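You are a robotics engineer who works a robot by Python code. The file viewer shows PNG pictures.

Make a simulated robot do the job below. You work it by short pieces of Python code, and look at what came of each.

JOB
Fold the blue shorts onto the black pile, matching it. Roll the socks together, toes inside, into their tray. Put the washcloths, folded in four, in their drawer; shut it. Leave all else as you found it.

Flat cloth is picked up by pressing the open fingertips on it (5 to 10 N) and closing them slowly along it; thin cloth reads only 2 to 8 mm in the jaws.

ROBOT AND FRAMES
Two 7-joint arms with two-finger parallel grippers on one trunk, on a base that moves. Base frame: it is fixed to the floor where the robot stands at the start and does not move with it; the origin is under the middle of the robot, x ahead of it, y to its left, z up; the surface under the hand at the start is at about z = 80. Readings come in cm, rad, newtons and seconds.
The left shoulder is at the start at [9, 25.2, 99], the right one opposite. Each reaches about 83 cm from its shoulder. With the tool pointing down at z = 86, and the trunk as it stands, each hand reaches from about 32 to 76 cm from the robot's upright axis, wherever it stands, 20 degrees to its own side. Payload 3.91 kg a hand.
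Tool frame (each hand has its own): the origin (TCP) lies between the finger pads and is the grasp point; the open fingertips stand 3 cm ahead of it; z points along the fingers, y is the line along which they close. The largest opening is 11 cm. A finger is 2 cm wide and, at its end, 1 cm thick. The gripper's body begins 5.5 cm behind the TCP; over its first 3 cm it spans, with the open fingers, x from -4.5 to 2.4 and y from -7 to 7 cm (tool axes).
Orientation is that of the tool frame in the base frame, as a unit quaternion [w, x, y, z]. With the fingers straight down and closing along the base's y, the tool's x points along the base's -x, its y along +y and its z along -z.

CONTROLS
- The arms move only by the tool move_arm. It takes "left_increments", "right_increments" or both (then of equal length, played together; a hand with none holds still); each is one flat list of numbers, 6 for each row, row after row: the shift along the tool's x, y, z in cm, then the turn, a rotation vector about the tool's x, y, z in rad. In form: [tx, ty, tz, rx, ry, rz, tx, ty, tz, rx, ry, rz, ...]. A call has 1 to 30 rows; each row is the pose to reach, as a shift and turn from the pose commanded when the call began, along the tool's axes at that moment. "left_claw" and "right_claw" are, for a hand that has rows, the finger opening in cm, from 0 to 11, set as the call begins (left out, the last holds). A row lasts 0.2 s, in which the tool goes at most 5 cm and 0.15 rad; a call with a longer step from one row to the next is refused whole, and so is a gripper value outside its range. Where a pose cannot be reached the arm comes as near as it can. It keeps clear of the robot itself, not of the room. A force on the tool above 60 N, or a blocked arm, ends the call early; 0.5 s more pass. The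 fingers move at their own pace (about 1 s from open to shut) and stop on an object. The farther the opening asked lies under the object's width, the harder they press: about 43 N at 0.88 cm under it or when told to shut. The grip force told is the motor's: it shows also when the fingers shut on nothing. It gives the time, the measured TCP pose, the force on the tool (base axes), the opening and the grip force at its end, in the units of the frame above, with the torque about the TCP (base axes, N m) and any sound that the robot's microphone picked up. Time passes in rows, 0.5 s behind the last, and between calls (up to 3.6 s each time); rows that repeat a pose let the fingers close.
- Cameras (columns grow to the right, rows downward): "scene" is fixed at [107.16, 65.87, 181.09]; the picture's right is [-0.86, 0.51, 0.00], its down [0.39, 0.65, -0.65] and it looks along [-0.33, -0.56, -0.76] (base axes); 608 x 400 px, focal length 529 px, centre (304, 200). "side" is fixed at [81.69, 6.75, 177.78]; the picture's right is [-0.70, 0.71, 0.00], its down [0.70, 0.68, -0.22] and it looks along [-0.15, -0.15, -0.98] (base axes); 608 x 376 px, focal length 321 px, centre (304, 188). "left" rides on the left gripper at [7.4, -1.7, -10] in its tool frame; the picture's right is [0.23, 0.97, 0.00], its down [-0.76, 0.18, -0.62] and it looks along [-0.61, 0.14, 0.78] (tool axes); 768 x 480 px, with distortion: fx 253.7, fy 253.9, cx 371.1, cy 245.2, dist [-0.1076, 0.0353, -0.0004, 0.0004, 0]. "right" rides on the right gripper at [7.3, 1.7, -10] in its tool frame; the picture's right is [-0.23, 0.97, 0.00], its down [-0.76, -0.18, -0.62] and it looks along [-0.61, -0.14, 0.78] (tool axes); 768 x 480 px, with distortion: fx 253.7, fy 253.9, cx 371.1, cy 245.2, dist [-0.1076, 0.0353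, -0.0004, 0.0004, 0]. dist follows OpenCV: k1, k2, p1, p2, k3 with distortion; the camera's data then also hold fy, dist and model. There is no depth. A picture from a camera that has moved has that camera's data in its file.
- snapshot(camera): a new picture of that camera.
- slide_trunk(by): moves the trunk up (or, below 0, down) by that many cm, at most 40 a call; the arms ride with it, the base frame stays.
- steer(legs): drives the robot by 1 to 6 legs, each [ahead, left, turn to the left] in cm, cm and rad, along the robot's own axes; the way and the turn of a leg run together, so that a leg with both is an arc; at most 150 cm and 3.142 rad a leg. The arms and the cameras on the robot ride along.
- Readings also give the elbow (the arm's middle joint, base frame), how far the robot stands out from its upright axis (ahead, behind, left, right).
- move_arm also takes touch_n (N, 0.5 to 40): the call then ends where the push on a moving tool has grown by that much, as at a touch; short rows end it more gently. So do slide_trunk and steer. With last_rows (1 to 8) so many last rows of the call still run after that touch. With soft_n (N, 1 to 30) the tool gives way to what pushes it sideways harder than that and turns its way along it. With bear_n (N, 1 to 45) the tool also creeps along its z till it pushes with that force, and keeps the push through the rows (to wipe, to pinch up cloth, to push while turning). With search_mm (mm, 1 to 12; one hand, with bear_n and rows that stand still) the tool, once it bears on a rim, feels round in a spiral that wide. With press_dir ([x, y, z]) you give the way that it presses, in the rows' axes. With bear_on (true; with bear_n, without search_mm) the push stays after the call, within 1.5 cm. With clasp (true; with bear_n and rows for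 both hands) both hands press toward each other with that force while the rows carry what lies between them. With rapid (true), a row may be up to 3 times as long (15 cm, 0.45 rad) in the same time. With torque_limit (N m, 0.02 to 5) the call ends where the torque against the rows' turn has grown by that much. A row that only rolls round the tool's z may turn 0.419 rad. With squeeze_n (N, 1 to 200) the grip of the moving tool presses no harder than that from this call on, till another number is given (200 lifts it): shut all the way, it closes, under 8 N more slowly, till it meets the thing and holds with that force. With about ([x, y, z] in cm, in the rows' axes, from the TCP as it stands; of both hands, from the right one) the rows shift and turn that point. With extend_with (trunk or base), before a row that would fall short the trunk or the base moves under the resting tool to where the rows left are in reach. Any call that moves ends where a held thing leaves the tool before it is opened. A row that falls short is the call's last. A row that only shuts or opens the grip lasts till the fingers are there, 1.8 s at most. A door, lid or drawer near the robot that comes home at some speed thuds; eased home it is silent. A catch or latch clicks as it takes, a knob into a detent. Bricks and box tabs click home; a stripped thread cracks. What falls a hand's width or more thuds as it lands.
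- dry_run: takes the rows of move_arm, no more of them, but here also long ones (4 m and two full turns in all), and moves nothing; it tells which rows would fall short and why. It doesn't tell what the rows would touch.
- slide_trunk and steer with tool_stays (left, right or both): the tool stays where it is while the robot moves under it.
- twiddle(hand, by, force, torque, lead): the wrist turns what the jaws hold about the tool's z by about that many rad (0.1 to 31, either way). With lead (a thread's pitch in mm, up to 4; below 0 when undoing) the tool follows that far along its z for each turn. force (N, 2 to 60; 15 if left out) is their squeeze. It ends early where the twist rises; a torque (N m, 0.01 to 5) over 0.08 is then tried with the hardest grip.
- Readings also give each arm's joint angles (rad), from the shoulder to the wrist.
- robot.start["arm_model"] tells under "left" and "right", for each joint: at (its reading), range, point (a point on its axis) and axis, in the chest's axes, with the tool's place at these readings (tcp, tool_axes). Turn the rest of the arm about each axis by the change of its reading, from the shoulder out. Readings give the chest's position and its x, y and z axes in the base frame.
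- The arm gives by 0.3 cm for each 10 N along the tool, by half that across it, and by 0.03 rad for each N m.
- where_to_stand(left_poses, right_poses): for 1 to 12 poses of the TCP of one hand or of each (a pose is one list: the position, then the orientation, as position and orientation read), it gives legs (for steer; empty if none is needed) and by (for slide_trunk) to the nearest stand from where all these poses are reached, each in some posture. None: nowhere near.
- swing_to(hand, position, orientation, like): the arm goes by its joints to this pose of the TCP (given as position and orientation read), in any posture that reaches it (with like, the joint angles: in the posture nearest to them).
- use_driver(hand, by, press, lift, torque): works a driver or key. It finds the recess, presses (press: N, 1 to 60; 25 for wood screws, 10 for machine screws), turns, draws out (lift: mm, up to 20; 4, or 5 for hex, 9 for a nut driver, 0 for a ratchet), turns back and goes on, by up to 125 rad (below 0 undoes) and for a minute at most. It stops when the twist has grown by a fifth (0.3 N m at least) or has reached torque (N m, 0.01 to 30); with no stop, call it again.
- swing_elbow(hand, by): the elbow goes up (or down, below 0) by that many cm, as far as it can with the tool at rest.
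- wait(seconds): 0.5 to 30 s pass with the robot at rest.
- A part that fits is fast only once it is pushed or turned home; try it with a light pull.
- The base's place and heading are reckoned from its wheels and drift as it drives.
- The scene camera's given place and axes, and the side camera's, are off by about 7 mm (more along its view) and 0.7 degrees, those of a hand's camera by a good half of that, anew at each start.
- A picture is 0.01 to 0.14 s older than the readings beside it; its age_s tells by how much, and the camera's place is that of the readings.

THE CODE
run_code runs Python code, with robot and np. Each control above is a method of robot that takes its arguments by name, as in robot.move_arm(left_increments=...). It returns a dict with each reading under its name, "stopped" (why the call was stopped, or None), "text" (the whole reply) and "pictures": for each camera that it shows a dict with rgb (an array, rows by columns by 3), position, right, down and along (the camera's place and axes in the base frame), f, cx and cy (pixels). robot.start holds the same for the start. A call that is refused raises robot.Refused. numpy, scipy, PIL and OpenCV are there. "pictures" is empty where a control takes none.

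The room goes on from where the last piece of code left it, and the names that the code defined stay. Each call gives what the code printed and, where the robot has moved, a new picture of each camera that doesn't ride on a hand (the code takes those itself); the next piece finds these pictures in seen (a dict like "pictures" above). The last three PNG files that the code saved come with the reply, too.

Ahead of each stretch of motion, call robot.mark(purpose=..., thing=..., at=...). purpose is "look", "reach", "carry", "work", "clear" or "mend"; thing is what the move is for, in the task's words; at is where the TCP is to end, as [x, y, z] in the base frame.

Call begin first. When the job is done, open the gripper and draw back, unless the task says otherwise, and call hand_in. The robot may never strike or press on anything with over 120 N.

Request:
begin()

```text
The code runs in /workdir/runs/start0.
time_s: 0.0
left_position: [53.33, 21.62, 94.9]
left_orientation: [-0.003, 0.001, 1.0, 0.001]
left_ft_force: [0.0, 0.0, 0.0]
left_wrist_torque: [0.0, 0.0, 0.0]
left_opening: 11.0
left_grasp_force: 0.1
left_joint angles: [2.618, 0.723, -1.7, 1.689, 1.899, -1.686, 0.965]
left_elbow: [33.8, 45.0, 109.61]
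right_position: [40.69, -14.4, 102.78]
right_orientation: [0.001, 0.002, 1.0, 0.003]
right_ft_force: [0.0, 0.0, 0.0]
right_wrist_torque: [0.0, 0.0, 0.0]
right_opening: 11.0
right_grasp_force: 0.0
right_joint angles: [2.742, 0.661, -1.471, 1.97, -1.0, 1.777, -1.745]
right_elbow: [32.9, -43.29, 113.7]
trunk travel left (down, up): [-24.9, 26.5]
robot x, y, heading: [0.18, 0.33, 0.0]
stands out: [59.0, 32.0, 52.0, 50.0]
chest position: [7.35, -0.0, 100.22]
chest axes: [[0.8064, 0.0, -0.5914], [0.0, 1.0, 0.0], [0.5914, 0.0, 0.8064]]
at 0 s; pictures: scene, side
```

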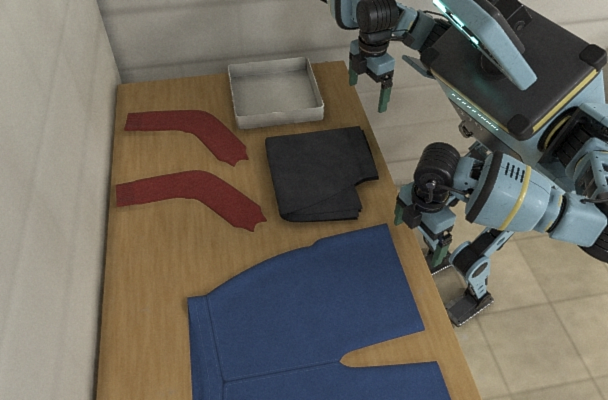

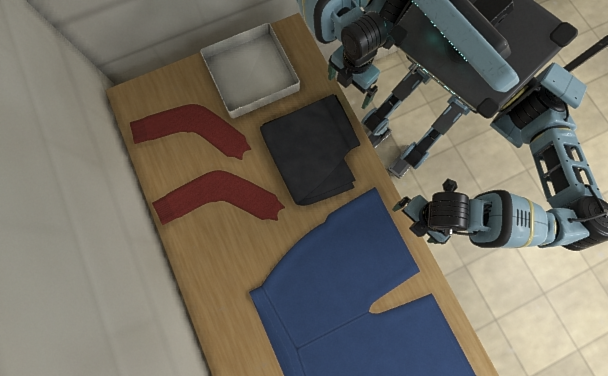

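```python
from PIL import Image
import cv2, os
print(robot.start.keys())
for k,v in robot.start.items():
    if k not in ('pictures',): print(k, v)
P={}
for c in ['scene','side','left','right']:
    r=robot.snapshot(camera=c)
    p=r['pictures'][c]; P[c]=p
    print(c,{k:v for k,v in p.items() if k!='rgb'})
def save(p,name,s=2):
    im=Image.fromarray(p['rgb'] if isinstance(p,dict) else p)
    im=im.resize((int(im.width*s),int(im.height*s)),Image.LANCZOS); im.save(name)
save(P['scene'],'scene.png',2.5)
save(P['left'],'left.png',2)
save(P['right'],'right.png',2)
print([m for m in dir(robot) if not m.startswith('_')])
```

```text
dict_keys(['stopped', 'text', 'time_s', 'left_position', 'left_orientation', 'left_ft_force', 'left_wrist_torque', 'left_opening', 'left_grasp_force', 'left_joint angles', 'left_elbow', 'right_position', 'right_orientation', 'right_ft_force', 'right_wrist_torque', 'right_opening', 'right_grasp_force', 'right_joint angles', 'right_elbow', 'trunk travel left (down, up)', 'robot x, y, heading', 'stands out', 'chest position', 'chest axes', 'pictures', 'arm_model'])
stopped None
text time_s: 0.0
left_position: [53.33, 21.62, 94.9]
left_orientation: [-0.003, 0.001, 1.0, 0.001]
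left_ft_force: [0.0, 0.0, 0.0]
left_wrist_torque: [0.0, 0.0, 0.0]
left_opening: 11.0
left_grasp_force: 0.1
left_joint angles: [2.618, 0.723, -1.7, 1.689, 1.899, -1.686, 0.965]
left_elbow: [33.8, 45.0, 109.61]
right_position: [40.69, -14.4, 102.78]
right_orientation: [0.001, 0.002, 1.0, 0.003]
right_ft_force: [0.0, 0.0, 0.0]
right_wrist_torque: [0.0, 0.0, 0.0]
right_opening: 11.0
right_grasp_force: 0.0
right_joint angles: [2.742, 0.661, -1.471, 1.97, -1.0, 1.777, -1.745]
right_elbow: [32.9, -43.29, 113.7]
trunk travel left (down, up): [-24.9, 26.5]
robot x, y, heading: [0.18, 0.33, 0.0]
stands out: [59.0, 32.0, 52.0, 50.0]
chest position: [7.35, -0.0, 100.22]
chest axes: [[0.8064, 0.0, -0.5914], [0.0, 1.0, 0.0], [0.5914, 0.0, 0.8064]]
time_s 0.0
left_position [53.33, 21.62, 94.9]
left_orientation [-0.003, 0.001, 1.0, 0.001]
left_ft_force [0.0, 0.0, 0.0]
left_wrist_torque [0.0, 0.0, 0.0]
left_opening 11.0
left_grasp_force 0.1
left_joint angles [2.618, 0.723, -1.7, 1.689, 1.899, -1.686, 0.965]
left_elbow [33.8, 45.0, 109.61]
right_position [40.69, -14.4, 102.78]
right_orientation [0.001, 0.002, 1.0, 0.003]
right_ft_force [0.0, 0.0, 0.0]
right_wrist_torque [0.0, 0.0, 0.0]
right_opening 11.0
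right_grasp_force 0.0
right_joint angles [2.742, 0.661, -1.471, 1.97, -1.0, 1.777, -1.745]
right_elbow [32.9, -43.29, 113.7]
trunk travel left (down, up) [-24.9, 26.5]
robot x, y, heading [0.18, 0.33, 0.0]
stands out [59.0, 32.0, 52.0, 50.0]
chest position [7.35, -0.0, 100.22]
chest axes [[0.8064, 0.0, -0.5914], [0.0, 1.0, 0.0], [0.5914, 0.0, 0.8064]]
arm_model {'left': {'at': [2.61852, 0.72204, -1.69943, 1.68896, 1.89962, -1.68616, 0.96447], 'range': [[-1.15192, 2.96706], [-0.40143, 2.56563], [-2.56563, 2.56563], [0.03491, 2.51327], [-2.86234, 2.86234], [-2.00713, 2.00713], [-3.00197, 3.00197]], 'point': [[2.0, 18.2, 0.0], [2.0, 25.2, 0.0], [5.74, 31.8, 6.49], [15.79, 44.96, 23.15], [20.91, 38.64, 29.43], [29.09, 21.57, 38.27], [32.31, 21.58, 33.82]], 'axis': [[0.0, -1.0, 0.0], [-0.8663, 0.0, 0.4995], [-0.3749, -0.6609, -0.6501], [0.8168, 0.0963, -0.5689], [-0.3913, 0.817, -0.4235], [-0.665, -0.5692, -0.4835], [-0.5868, -0.0023, 0.8097]], 'slides': [False, False, False, False, False, False, False], 'tcp': [40.23, 21.61, 22.89], 'tool_axes': [[-0.8097, 0.0009, -0.5868], [-0.0006, 1.0, 0.0024], [0.5868, 0.0023, -0.8097]]}, 'right': {'at': [2.74278, 0.66096, -1.47096, 1.96978, -0.99972, 1.77762, -1.74498], 'range': [[-1.15192, 2.96706], [-0.40143, 2.56563], [-2.56563, 2.56563], [0.03491, 2.51327], [-2.86234, 2.86234], [-2.00713, 2.00713], [-3.00197, 3.00197]], 'point': [[2.0, -18.2, 0.0], [2.0, -25.2, 0.0], [5.06, -31.33, 7.26], [12.64, -43.27, 26.01], [13.8, -34.6, 31.4], [14.11, -14.49, 37.07], [17.37, -14.47, 32.64]], 'axis': [[0.0, -1.0, 0.0], [0.9215, 0.0, -0.3883], [0.3066, -0.6139, 0.7275], [-0.9407, -0.0786, 0.3301], [0.0149, 0.9623, 0.2717], [-0.7937, 0.1767, -0.5821], [0.5921, 0.005, -0.8058]], 'slides': [False, False, False, False, False, False, False], 'tcp': [25.36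, -14.4, 21.76], 'tool_axes': [[-0.8058, 0.0035, -0.5921], [-0.0001, 1.0, 0.0061], [0.5921, 0.005, -0.8058]]}}
scene {'position': array([107.16,  65.87, 181.09]), 'right': array([-0.8586,  0.5126,  0.    ]), 'down': array([ 0.3899,  0.653 , -0.6493]), 'along': array([-0.3328, -0.5575, -0.7606]), 'f': 528.9, 'cx': 304.0, 'cy': 200.0, 'age_s': 0.092}
side {'position': array([ 81.69,   6.75, 177.78]), 'right': array([-0.6995,  0.7146,  0.    ]), 'down': array([ 0.6979,  0.6832, -0.2151]), 'along': array([-0.1537, -0.1504, -0.9766]), 'f': 320.6, 'cx': 304.0, 'cy': 188.0, 'age_s': 0.124}
left {'position': array([ 46.02,  19.78, 105.01]), 'right': array([-0.2279,  0.9736,  0.0039]), 'down': array([0.764 , 0.1764, 0.6206]), 'along': array([ 0.6036,  0.1444, -0.784 ]), 'f': 253.7, 'cx': 371.1, 'cy': 245.2, 'fy': 253.9, 'dist': array([-0.1076,  0.0353, -0.0004,  0.0004,  0.    ]), 'model': 'radial', 'age_s': 0.043}
right {'position': array([ 33.31, -12.79, 112.76]), 'right': array([0.2293, 0.9733, 0.0062]), 'down': array([ 0.7597, -0.1829,  0.624 ]), 'along': array([ 0.6086, -0.1384, -0.7814]), 'f': 253.7, 'cx': 371.1, 'cy': 245.2, 'fy': 253.9, 'dist': array([-0.1076,  0.0353, -0.0004,  0.0004,  0.    ]), 'model': 'radial', 'age_s': 0.03}
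['Refused', 'start']
at 0 s; pictures: scene.png, left.png, right.png
```

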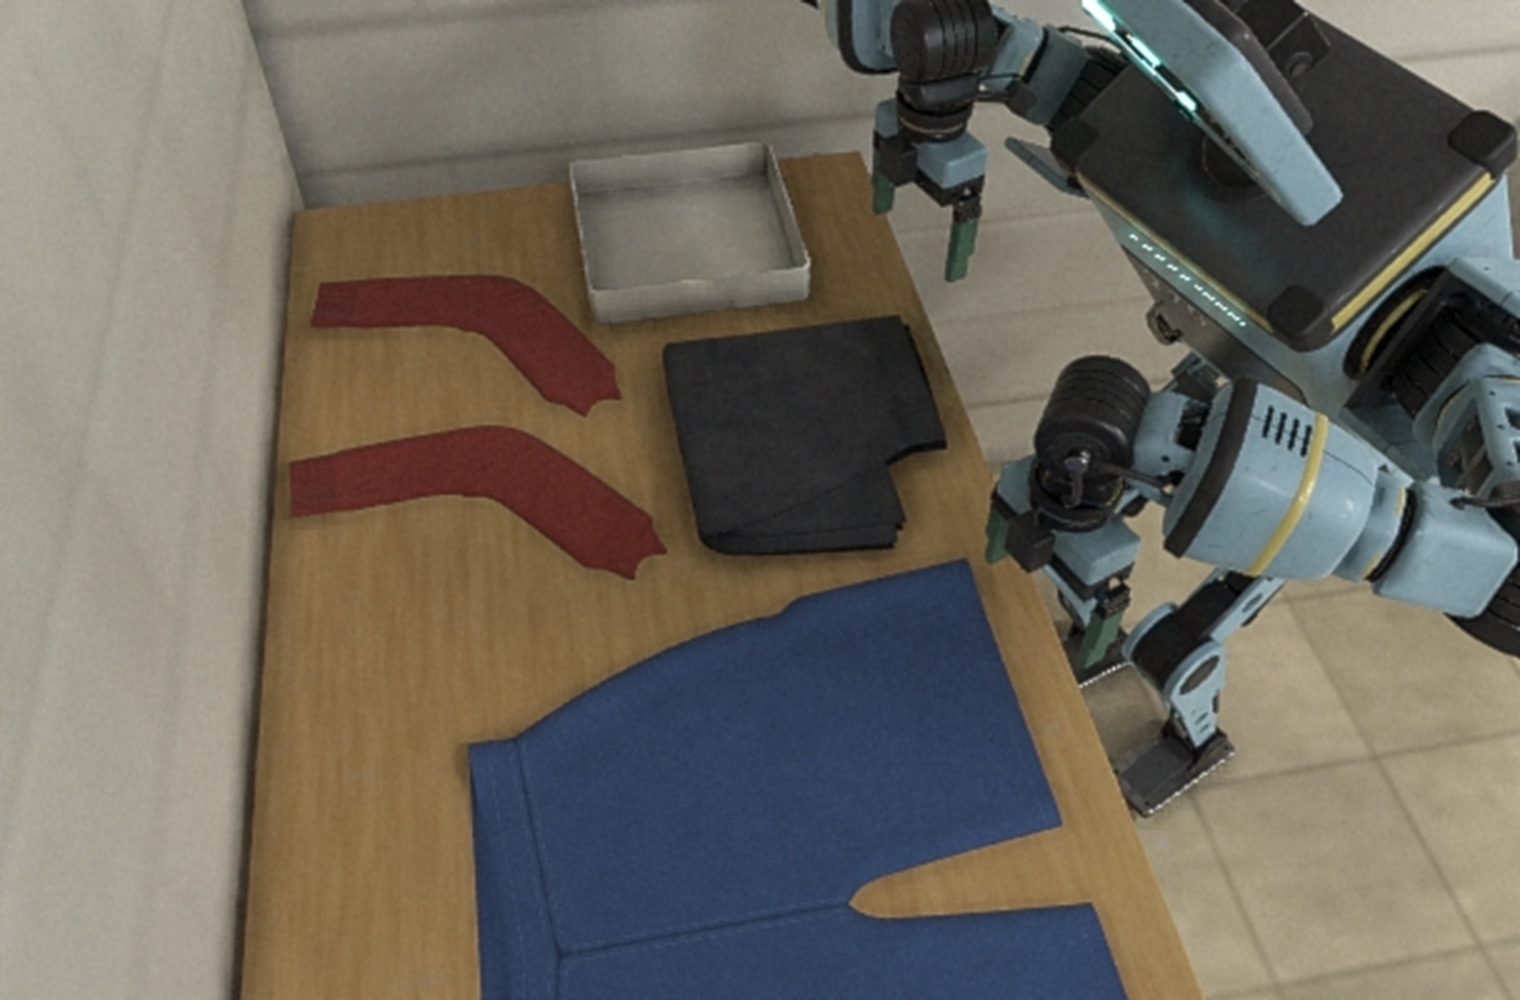

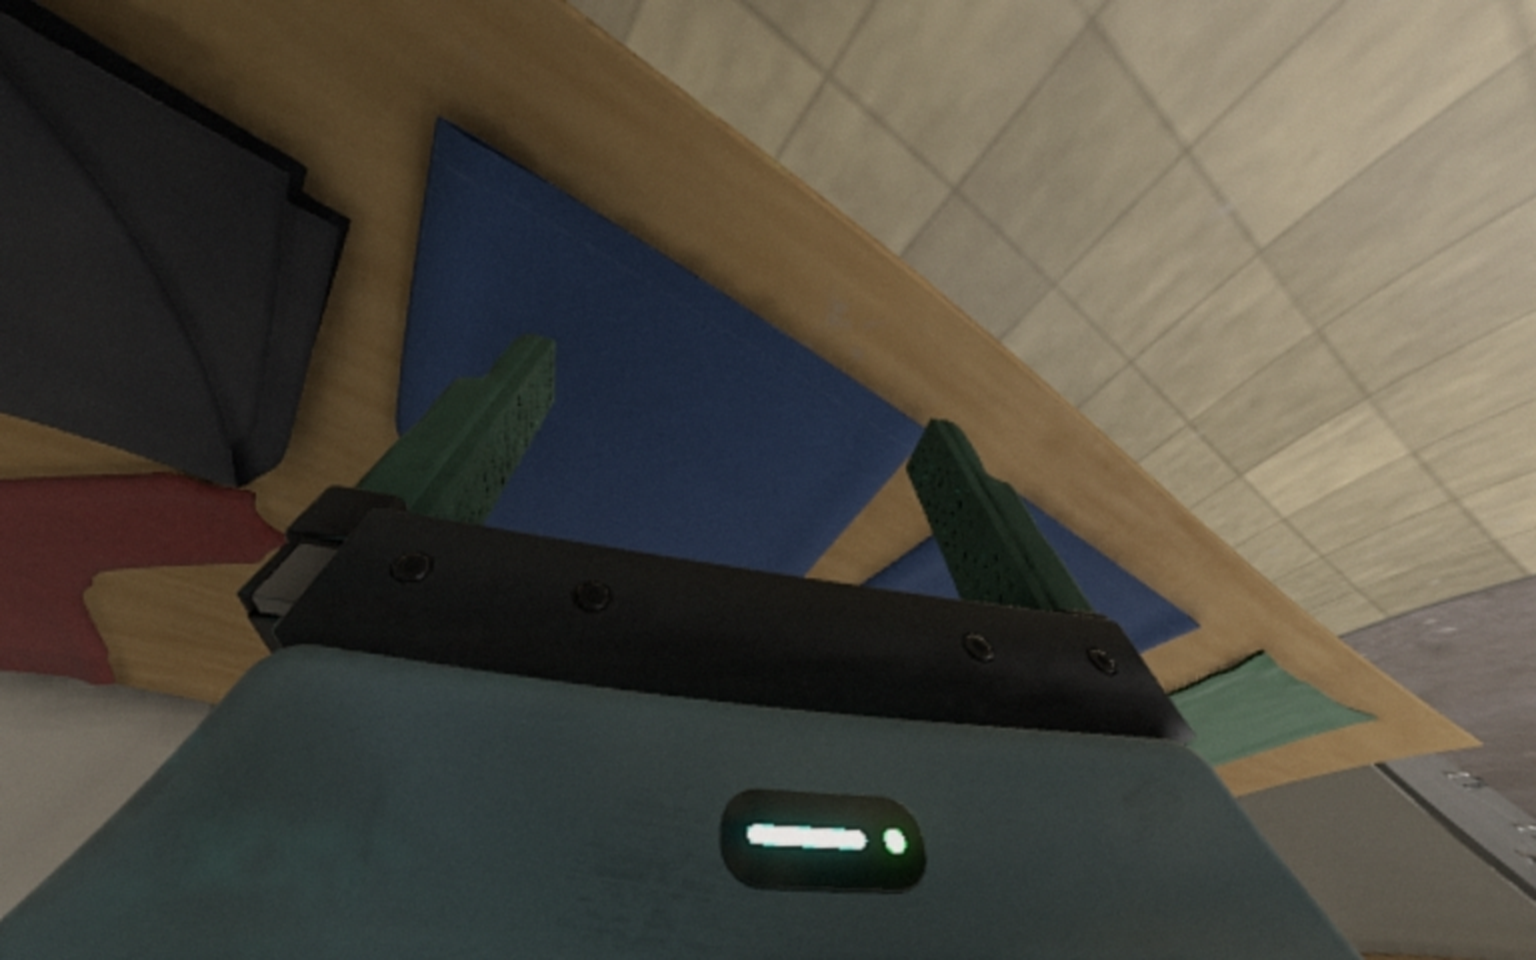

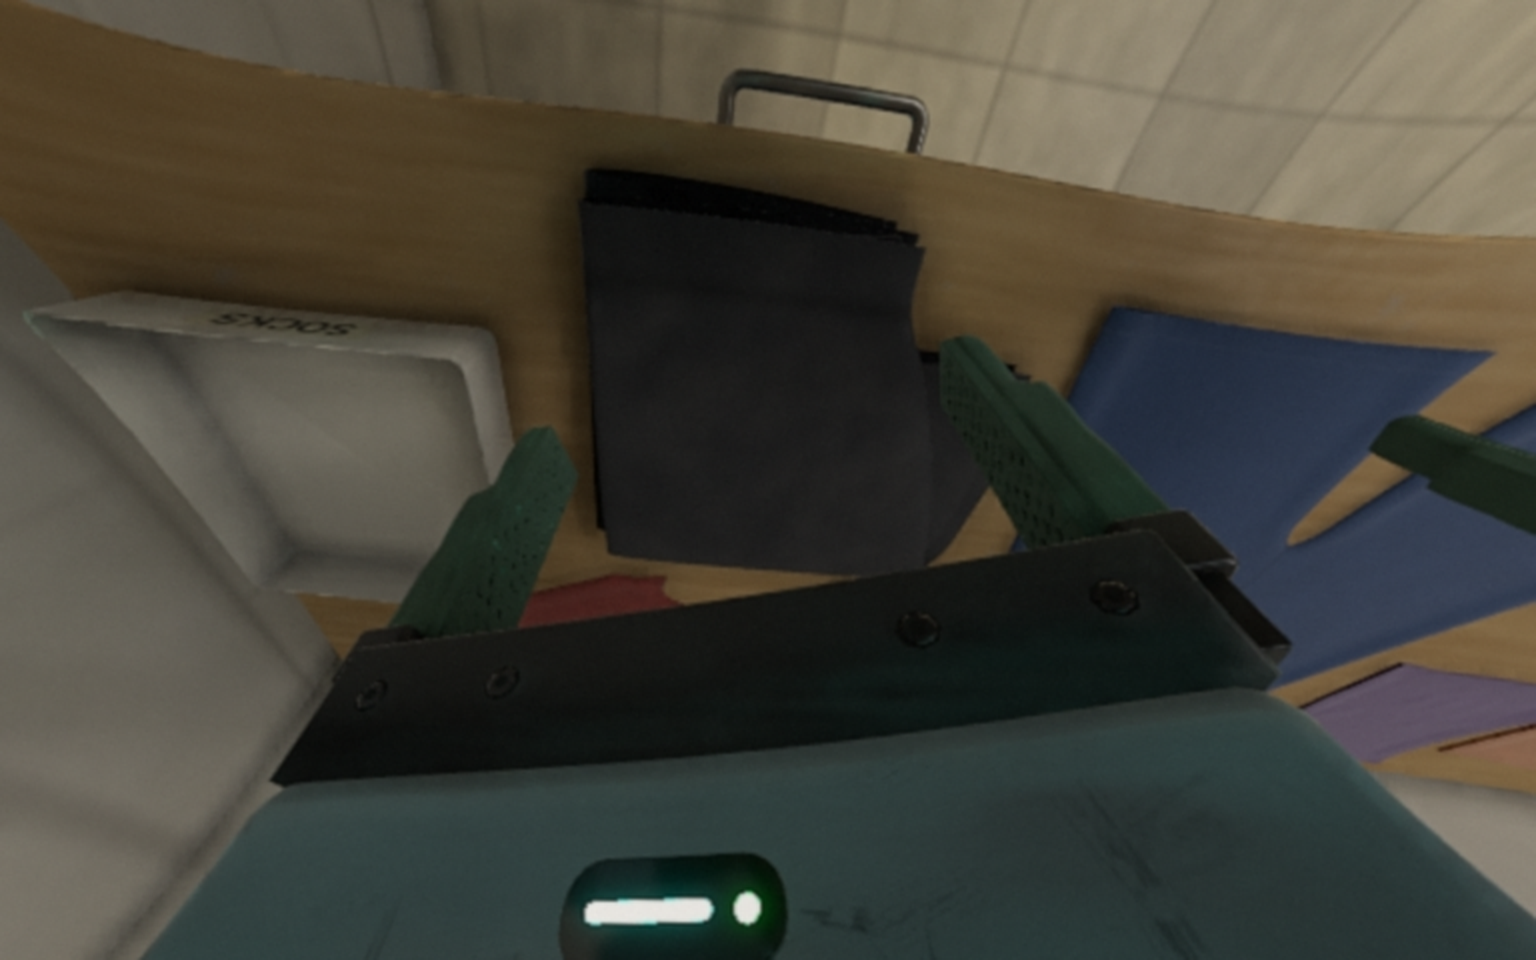

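```python
from scipy.spatial.transform import Rotation as Rot
from PIL import ImageDraw
def proj(p,X):
    X=np.asarray(X,float); d=X-p['position']
    x=d@p['right']; y=d@p['down']; z=d@p['along']
    zz=np.where(z>1e-3,z,np.nan)
    x=x/zz; y=y/zz
    if 'dist' in p:
        k1,k2,p1,p2,k3=p['dist']; r2=x*x+y*y
        f=1+k1*r2+k2*r2**2+k3*r2**3
        x,y=x*f+2*p1*x*y+p2*(r2+2*x*x), y*f+p1*(r2+2*y*y)+2*p2*x*y
    return np.stack([p['cx']+p['f']*x,p['cy']+p.get('fy',p['f'])*y],-1)
def ray(p,uv):
    uv=np.asarray(uv,float).reshape(-1,2)
    K=np.array([[p['f'],0,p['cx']],[0,p.get('fy',p['f']),p['cy']],[0,0,1]])
    if 'dist' in p:
        n=cv2.undistortPointsIter(uv.reshape(-1,1,2),K,np.array(p['dist']),None,None,(cv2.TERM_CRITERIA_COUNT|cv2.TERM_CRITERIA_EPS,100,1e-9)).reshape(-1,2)
    else: n=(uv-[p['cx'],p['cy']])/p['f']
    d=n[:,:1]*p['right']+n[:,1:]*p['down']+p['along']
    return d/np.linalg.norm(d,axis=1,keepdims=True)
def bp(p,uv,z=80.):
    d=ray(p,uv); t=(z-p['position'][2])/d[:,2]
    return p['position']+d*t[:,None]
def tri(obs):
    A=np.zeros((3,3)); b=np.zeros(3)
    for p,uv in obs:
        d=ray(p,uv)[0]; M=np.eye(3)-np.outer(d,d); A+=M; b+=M@p['position']
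    X=np.linalg.solve(A,b)
    return X,[np.round(proj(p,X)-np.array(uv),1) for p,uv in obs]
def ortho_base(p,xr=(20,130),yr=(-60,130),z=80.,s=7,grid=10):
    # up = +x , left = +y
    xs=np.arange(xr[1],xr[0],-1/s); ys=np.arange(yr[1],yr[0],-1/s)
    Y,X=np.meshgrid(ys,xs)
    uv=proj(p,np.stack([X,Y,np.full_like(X,z)],-1))
    uv=np.nan_to_num(uv,nan=-10).astype(np.float32)
    im=cv2.remap(p['rgb'],uv[...,0],uv[...,1],cv2.INTER_CUBIC)
    I=Image.fromarray(im); D=ImageDraw.Draw(I,'RGBA')
    for x in range(int(np.ceil(xr[0]/grid))*grid,int(xr[1])+1,grid):
        r=(xr[1]-x)*s; D.line([(0,r),(I.width,r)],fill=(255,255,255,60)); D.text((2,r),str(x),fill=(255,255,0))
    for y in range(int(np.ceil(yr[0]/grid))*grid,int(yr[1])+1,grid):
        c=(yr[1]-y)*s; D.line([(c,0),(c,I.height)],fill=(255,255,255,60)); D.text((c,2),str(y),fill=(255,255,0))
    return I
ortho_base(P['scene'],xr=(10,150),yr=(-70,130)).save('o1.png')
ortho_base(P['side'],xr=(10,150),yr=(-70,130)).save('o2.png')
ortho_base(P['right'],xr=(10,150),yr=(-70,130)).save('o3.png')
```

```text
at 0 s; pictures: o1.png, o2.png, o3.png
```

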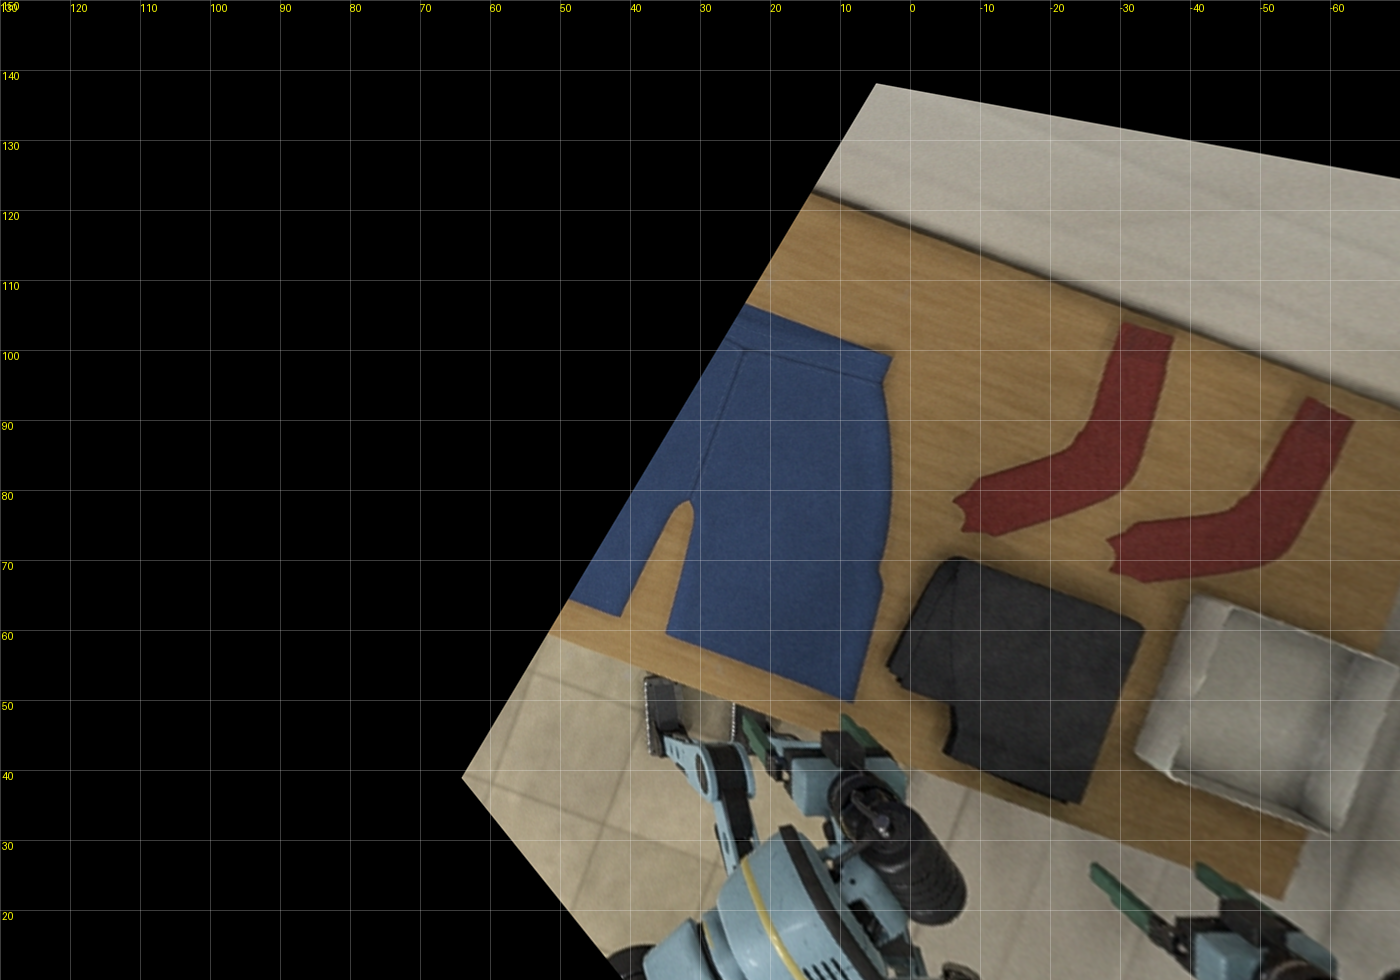

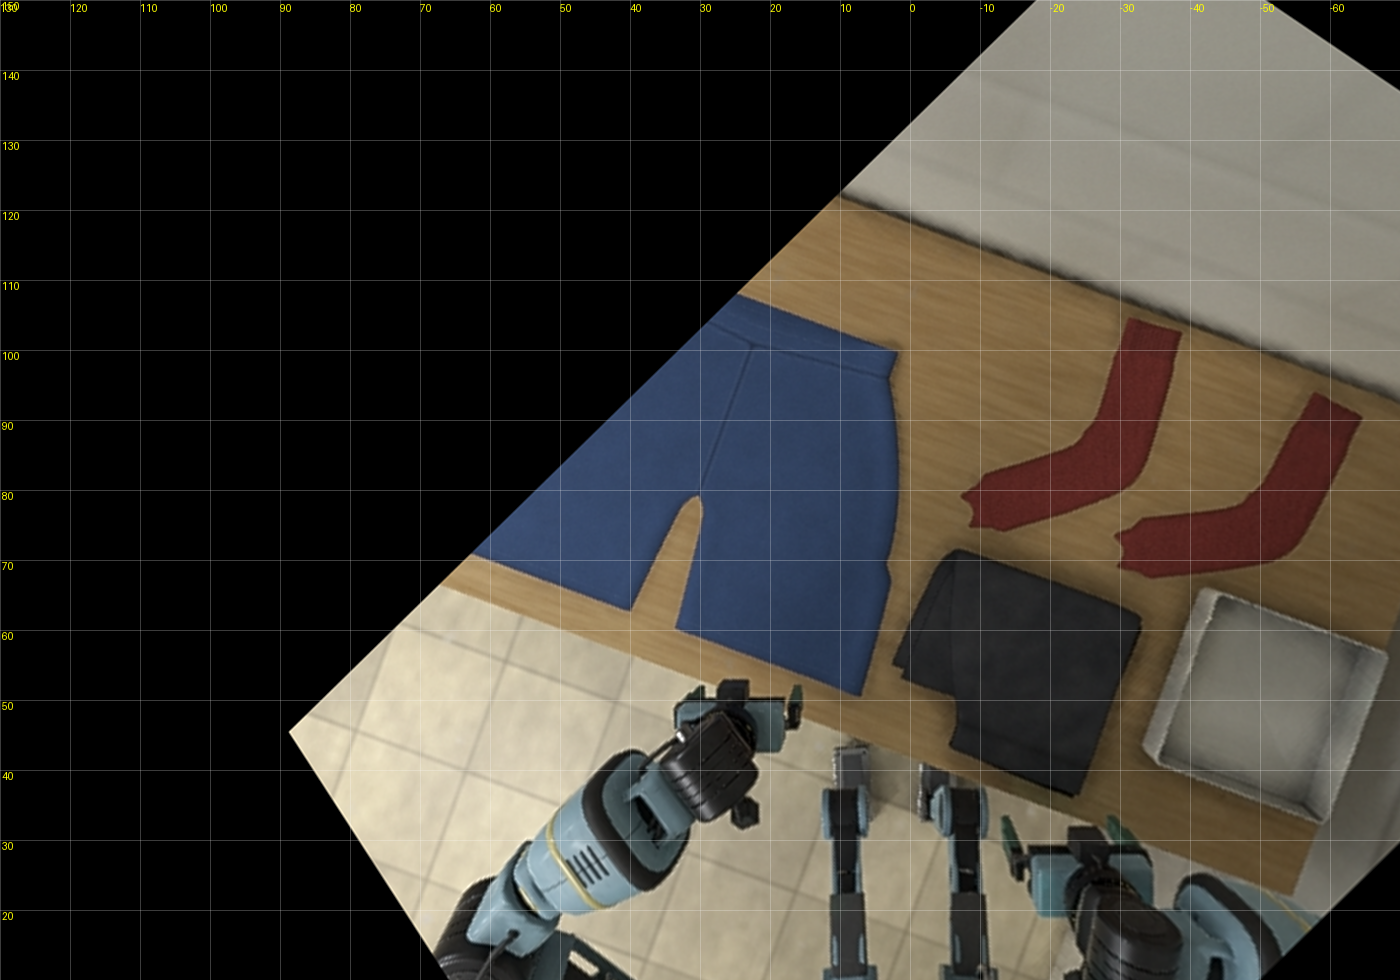

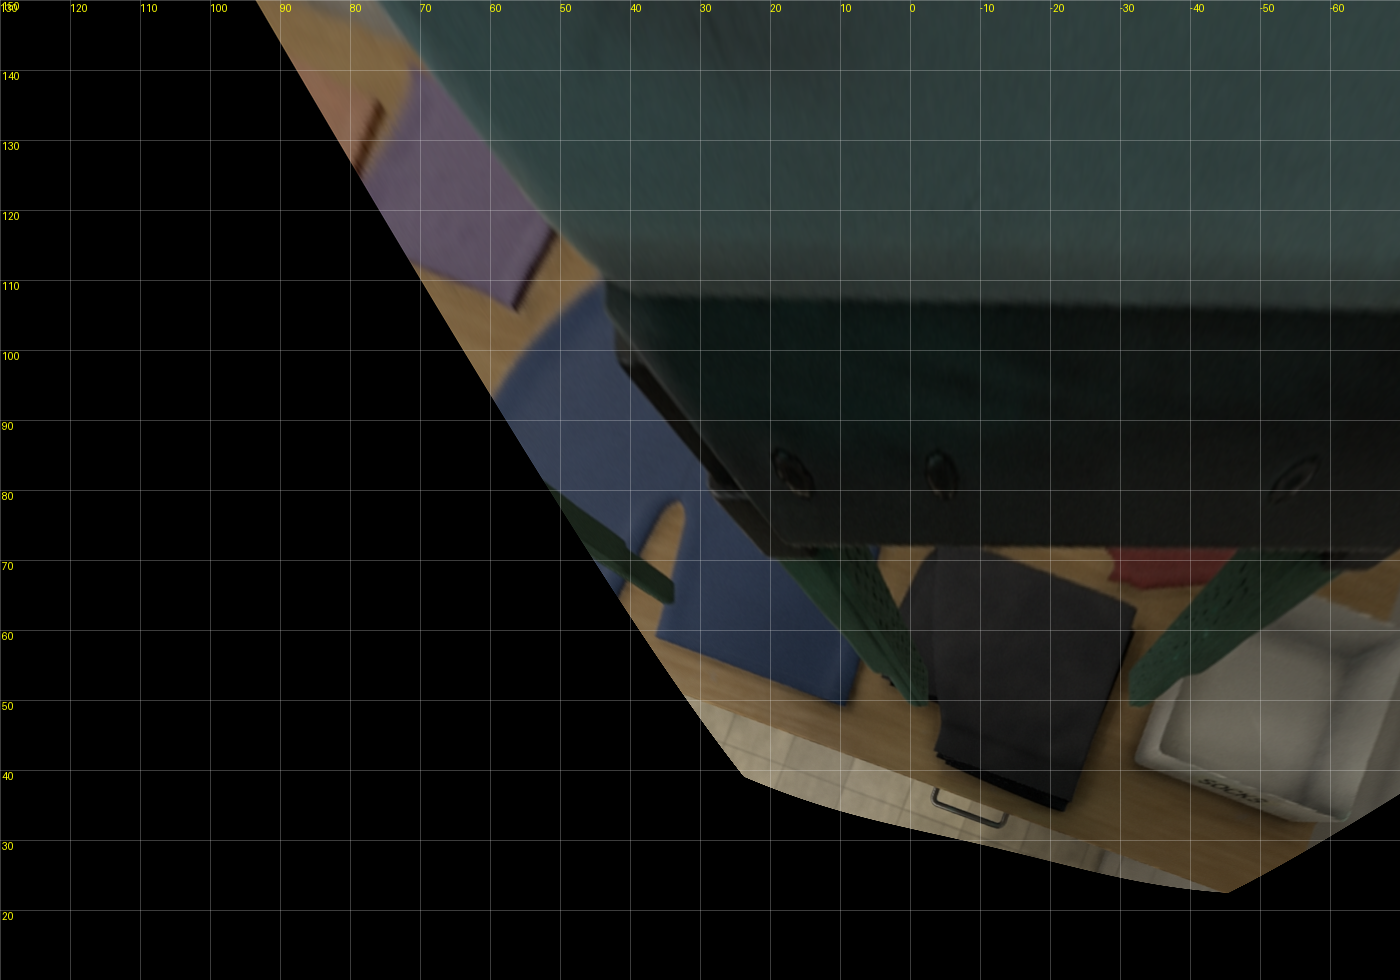

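```python
# table edges
s=P['scene']
fe=bp(s,np.array([[860,153],[1200,1000]])/2.5-0.3); be=bp(s,np.array([[293,213],[240,1000]])/2.5-0.3)
print(fe,be)
for e in (fe,be): d=e[1]-e[0]; print(np.degrees(np.arctan2(d[0],d[1])))
A=np.radians(19.7)
EU=np.array([np.cos(A),-np.sin(A),0]); EV=np.array([np.sin(A),np.cos(A),0]); EZ=np.array([0,0,1.])
RT=np.stack([EU,EV,EZ],1)
def T2B(t): return np.asarray(t,float)@RT.T
def B2T(b): return np.asarray(b,float)@RT
def ortho(p,ur=(30,125),vr=(-50,150),z=80.,s=7,grid=10,gam=1.0,gain=1.0,raw=False):
    xs=ur[1]-(np.arange(int((ur[1]-ur[0])*s))+.0)/s; ys=vr[1]-(np.arange(int((vr[1]-vr[0])*s))+.0)/s
    V,U=np.meshgrid(ys,xs)
    uv=proj(p,T2B(np.stack([U,V,np.full_like(U,z)],-1)))
    uv=np.nan_to_num(uv,nan=-10).astype(np.float32)
    im=cv2.remap(p['rgb'],uv[...,0],uv[...,1],cv2.INTER_CUBIC)
    if raw: return im
    im=(np.clip((im/255.*gain),0,1)**gam*255).astype(np.uint8)
    I=Image.fromarray(im); D=ImageDraw.Draw(I,'RGBA')
    if grid:
      for x in range(int(np.ceil(ur[0]/grid))*grid,int(ur[1])+1,grid):
        r=(ur[1]-x)*s; D.line([(0,r),(I.width,r)],fill=(255,255,255,50)); D.text((2,r),str(x),fill=(255,255,0))
      for y in range(int(np.ceil(vr[0]/grid))*grid,int(vr[1])+1,grid):
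        c=(vr[1]-y)*s; D.line([(c,0),(c,I.height)],fill=(255,255,255,50)); D.text((c,2),str(y),fill=(255,255,0))
    return I
def hcat(ims):
    W=sum(i.width for i in ims); H=max(i.height for i in ims); O=Image.new('RGB',(W,H)); x=0
    for i in ims: O.paste(i,(x,0)); x+=i.width
    return O
def vcat(ims):
    W=max(i.width for i in ims); H=sum(i.height for i in ims); O=Image.new('RGB',(W,H)); x=0
    for i in ims: O.paste(i,(0,x)); x+=i.height
    return O
ortho(P['side'],ur=(25,120),vr=(-50,110),s=9).save('o1.png')
hcat([ortho(P[c],ur=(35,75),vr=(-15,28),z=81.5,s=14,grid=5,gain=2.8) for c in ['scene','side','right']]).save('o2.png')
ortho(P['left'],ur=(25,125),vr=(0,180),s=8,gain=1.4).save('o3.png')
```

```text
[[ 21.50236701 -52.517513    80.        ]
 [ 59.83849206  51.73235351  80.        ]] [[ 88.56477353 -77.92868266  80.        ]
 [122.49444051  14.32559929  80.        ]]
20.190144947330747
20.192724539265434
at 0 s; pictures: o1.png, o2.png, o3.png
```

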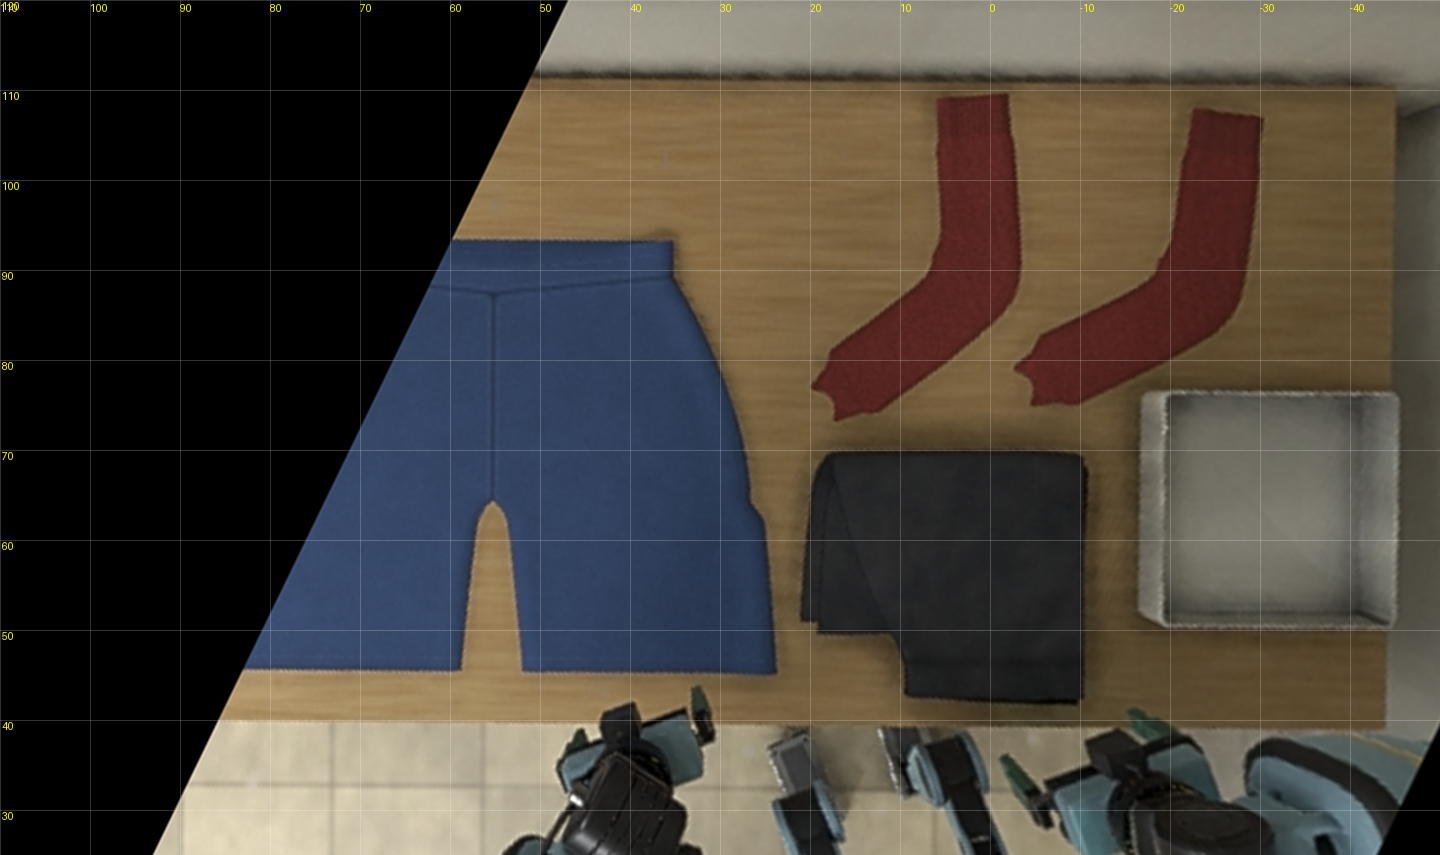

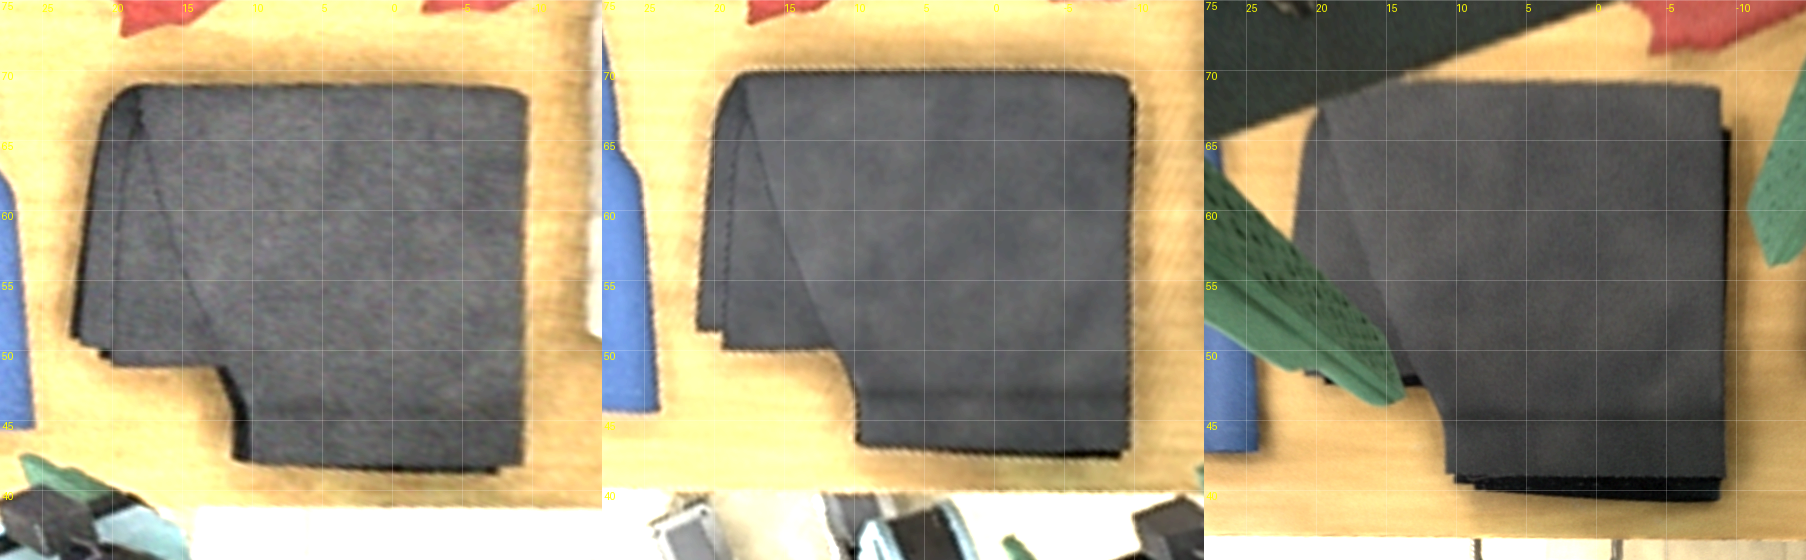

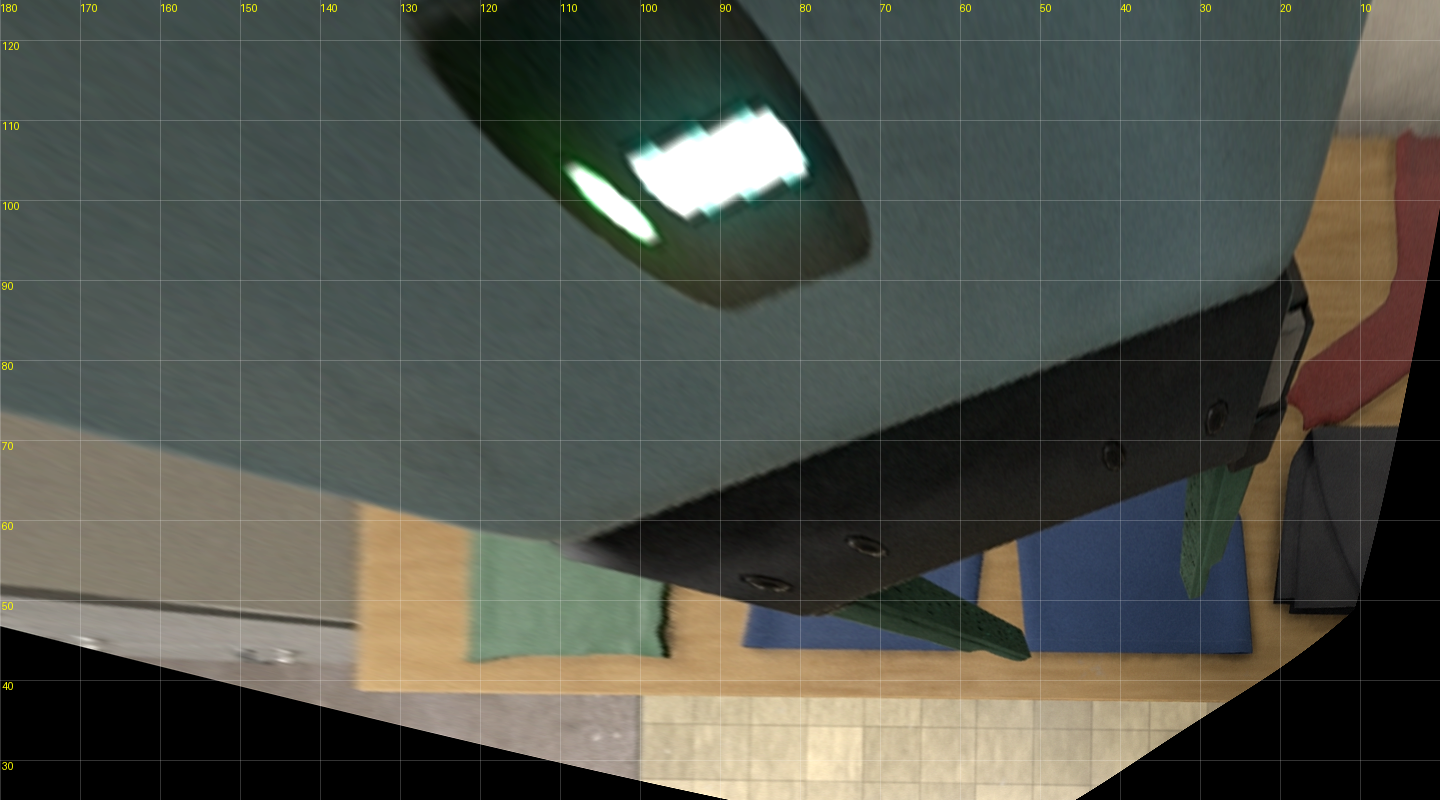

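```python
import time
Image.fromarray(P['side']['rgb'][0:300,290:608]).resize((318*4,300*4),Image.LANCZOS).save('a.png')
Image.fromarray(P['scene']['rgb'][0:340,320:608]).resize((288*4,340*4),Image.LANCZOS).save('b.png')
im=P['left']['rgb'][260:480,560:768]
Image.fromarray(im[::-1,::-1]).resize((208*5,220*5),Image.LANCZOS).save('c.png')
import os; print(os.cpu_count())
```

```text
2
at 0 s; pictures: a.png, b.png, c.png
```

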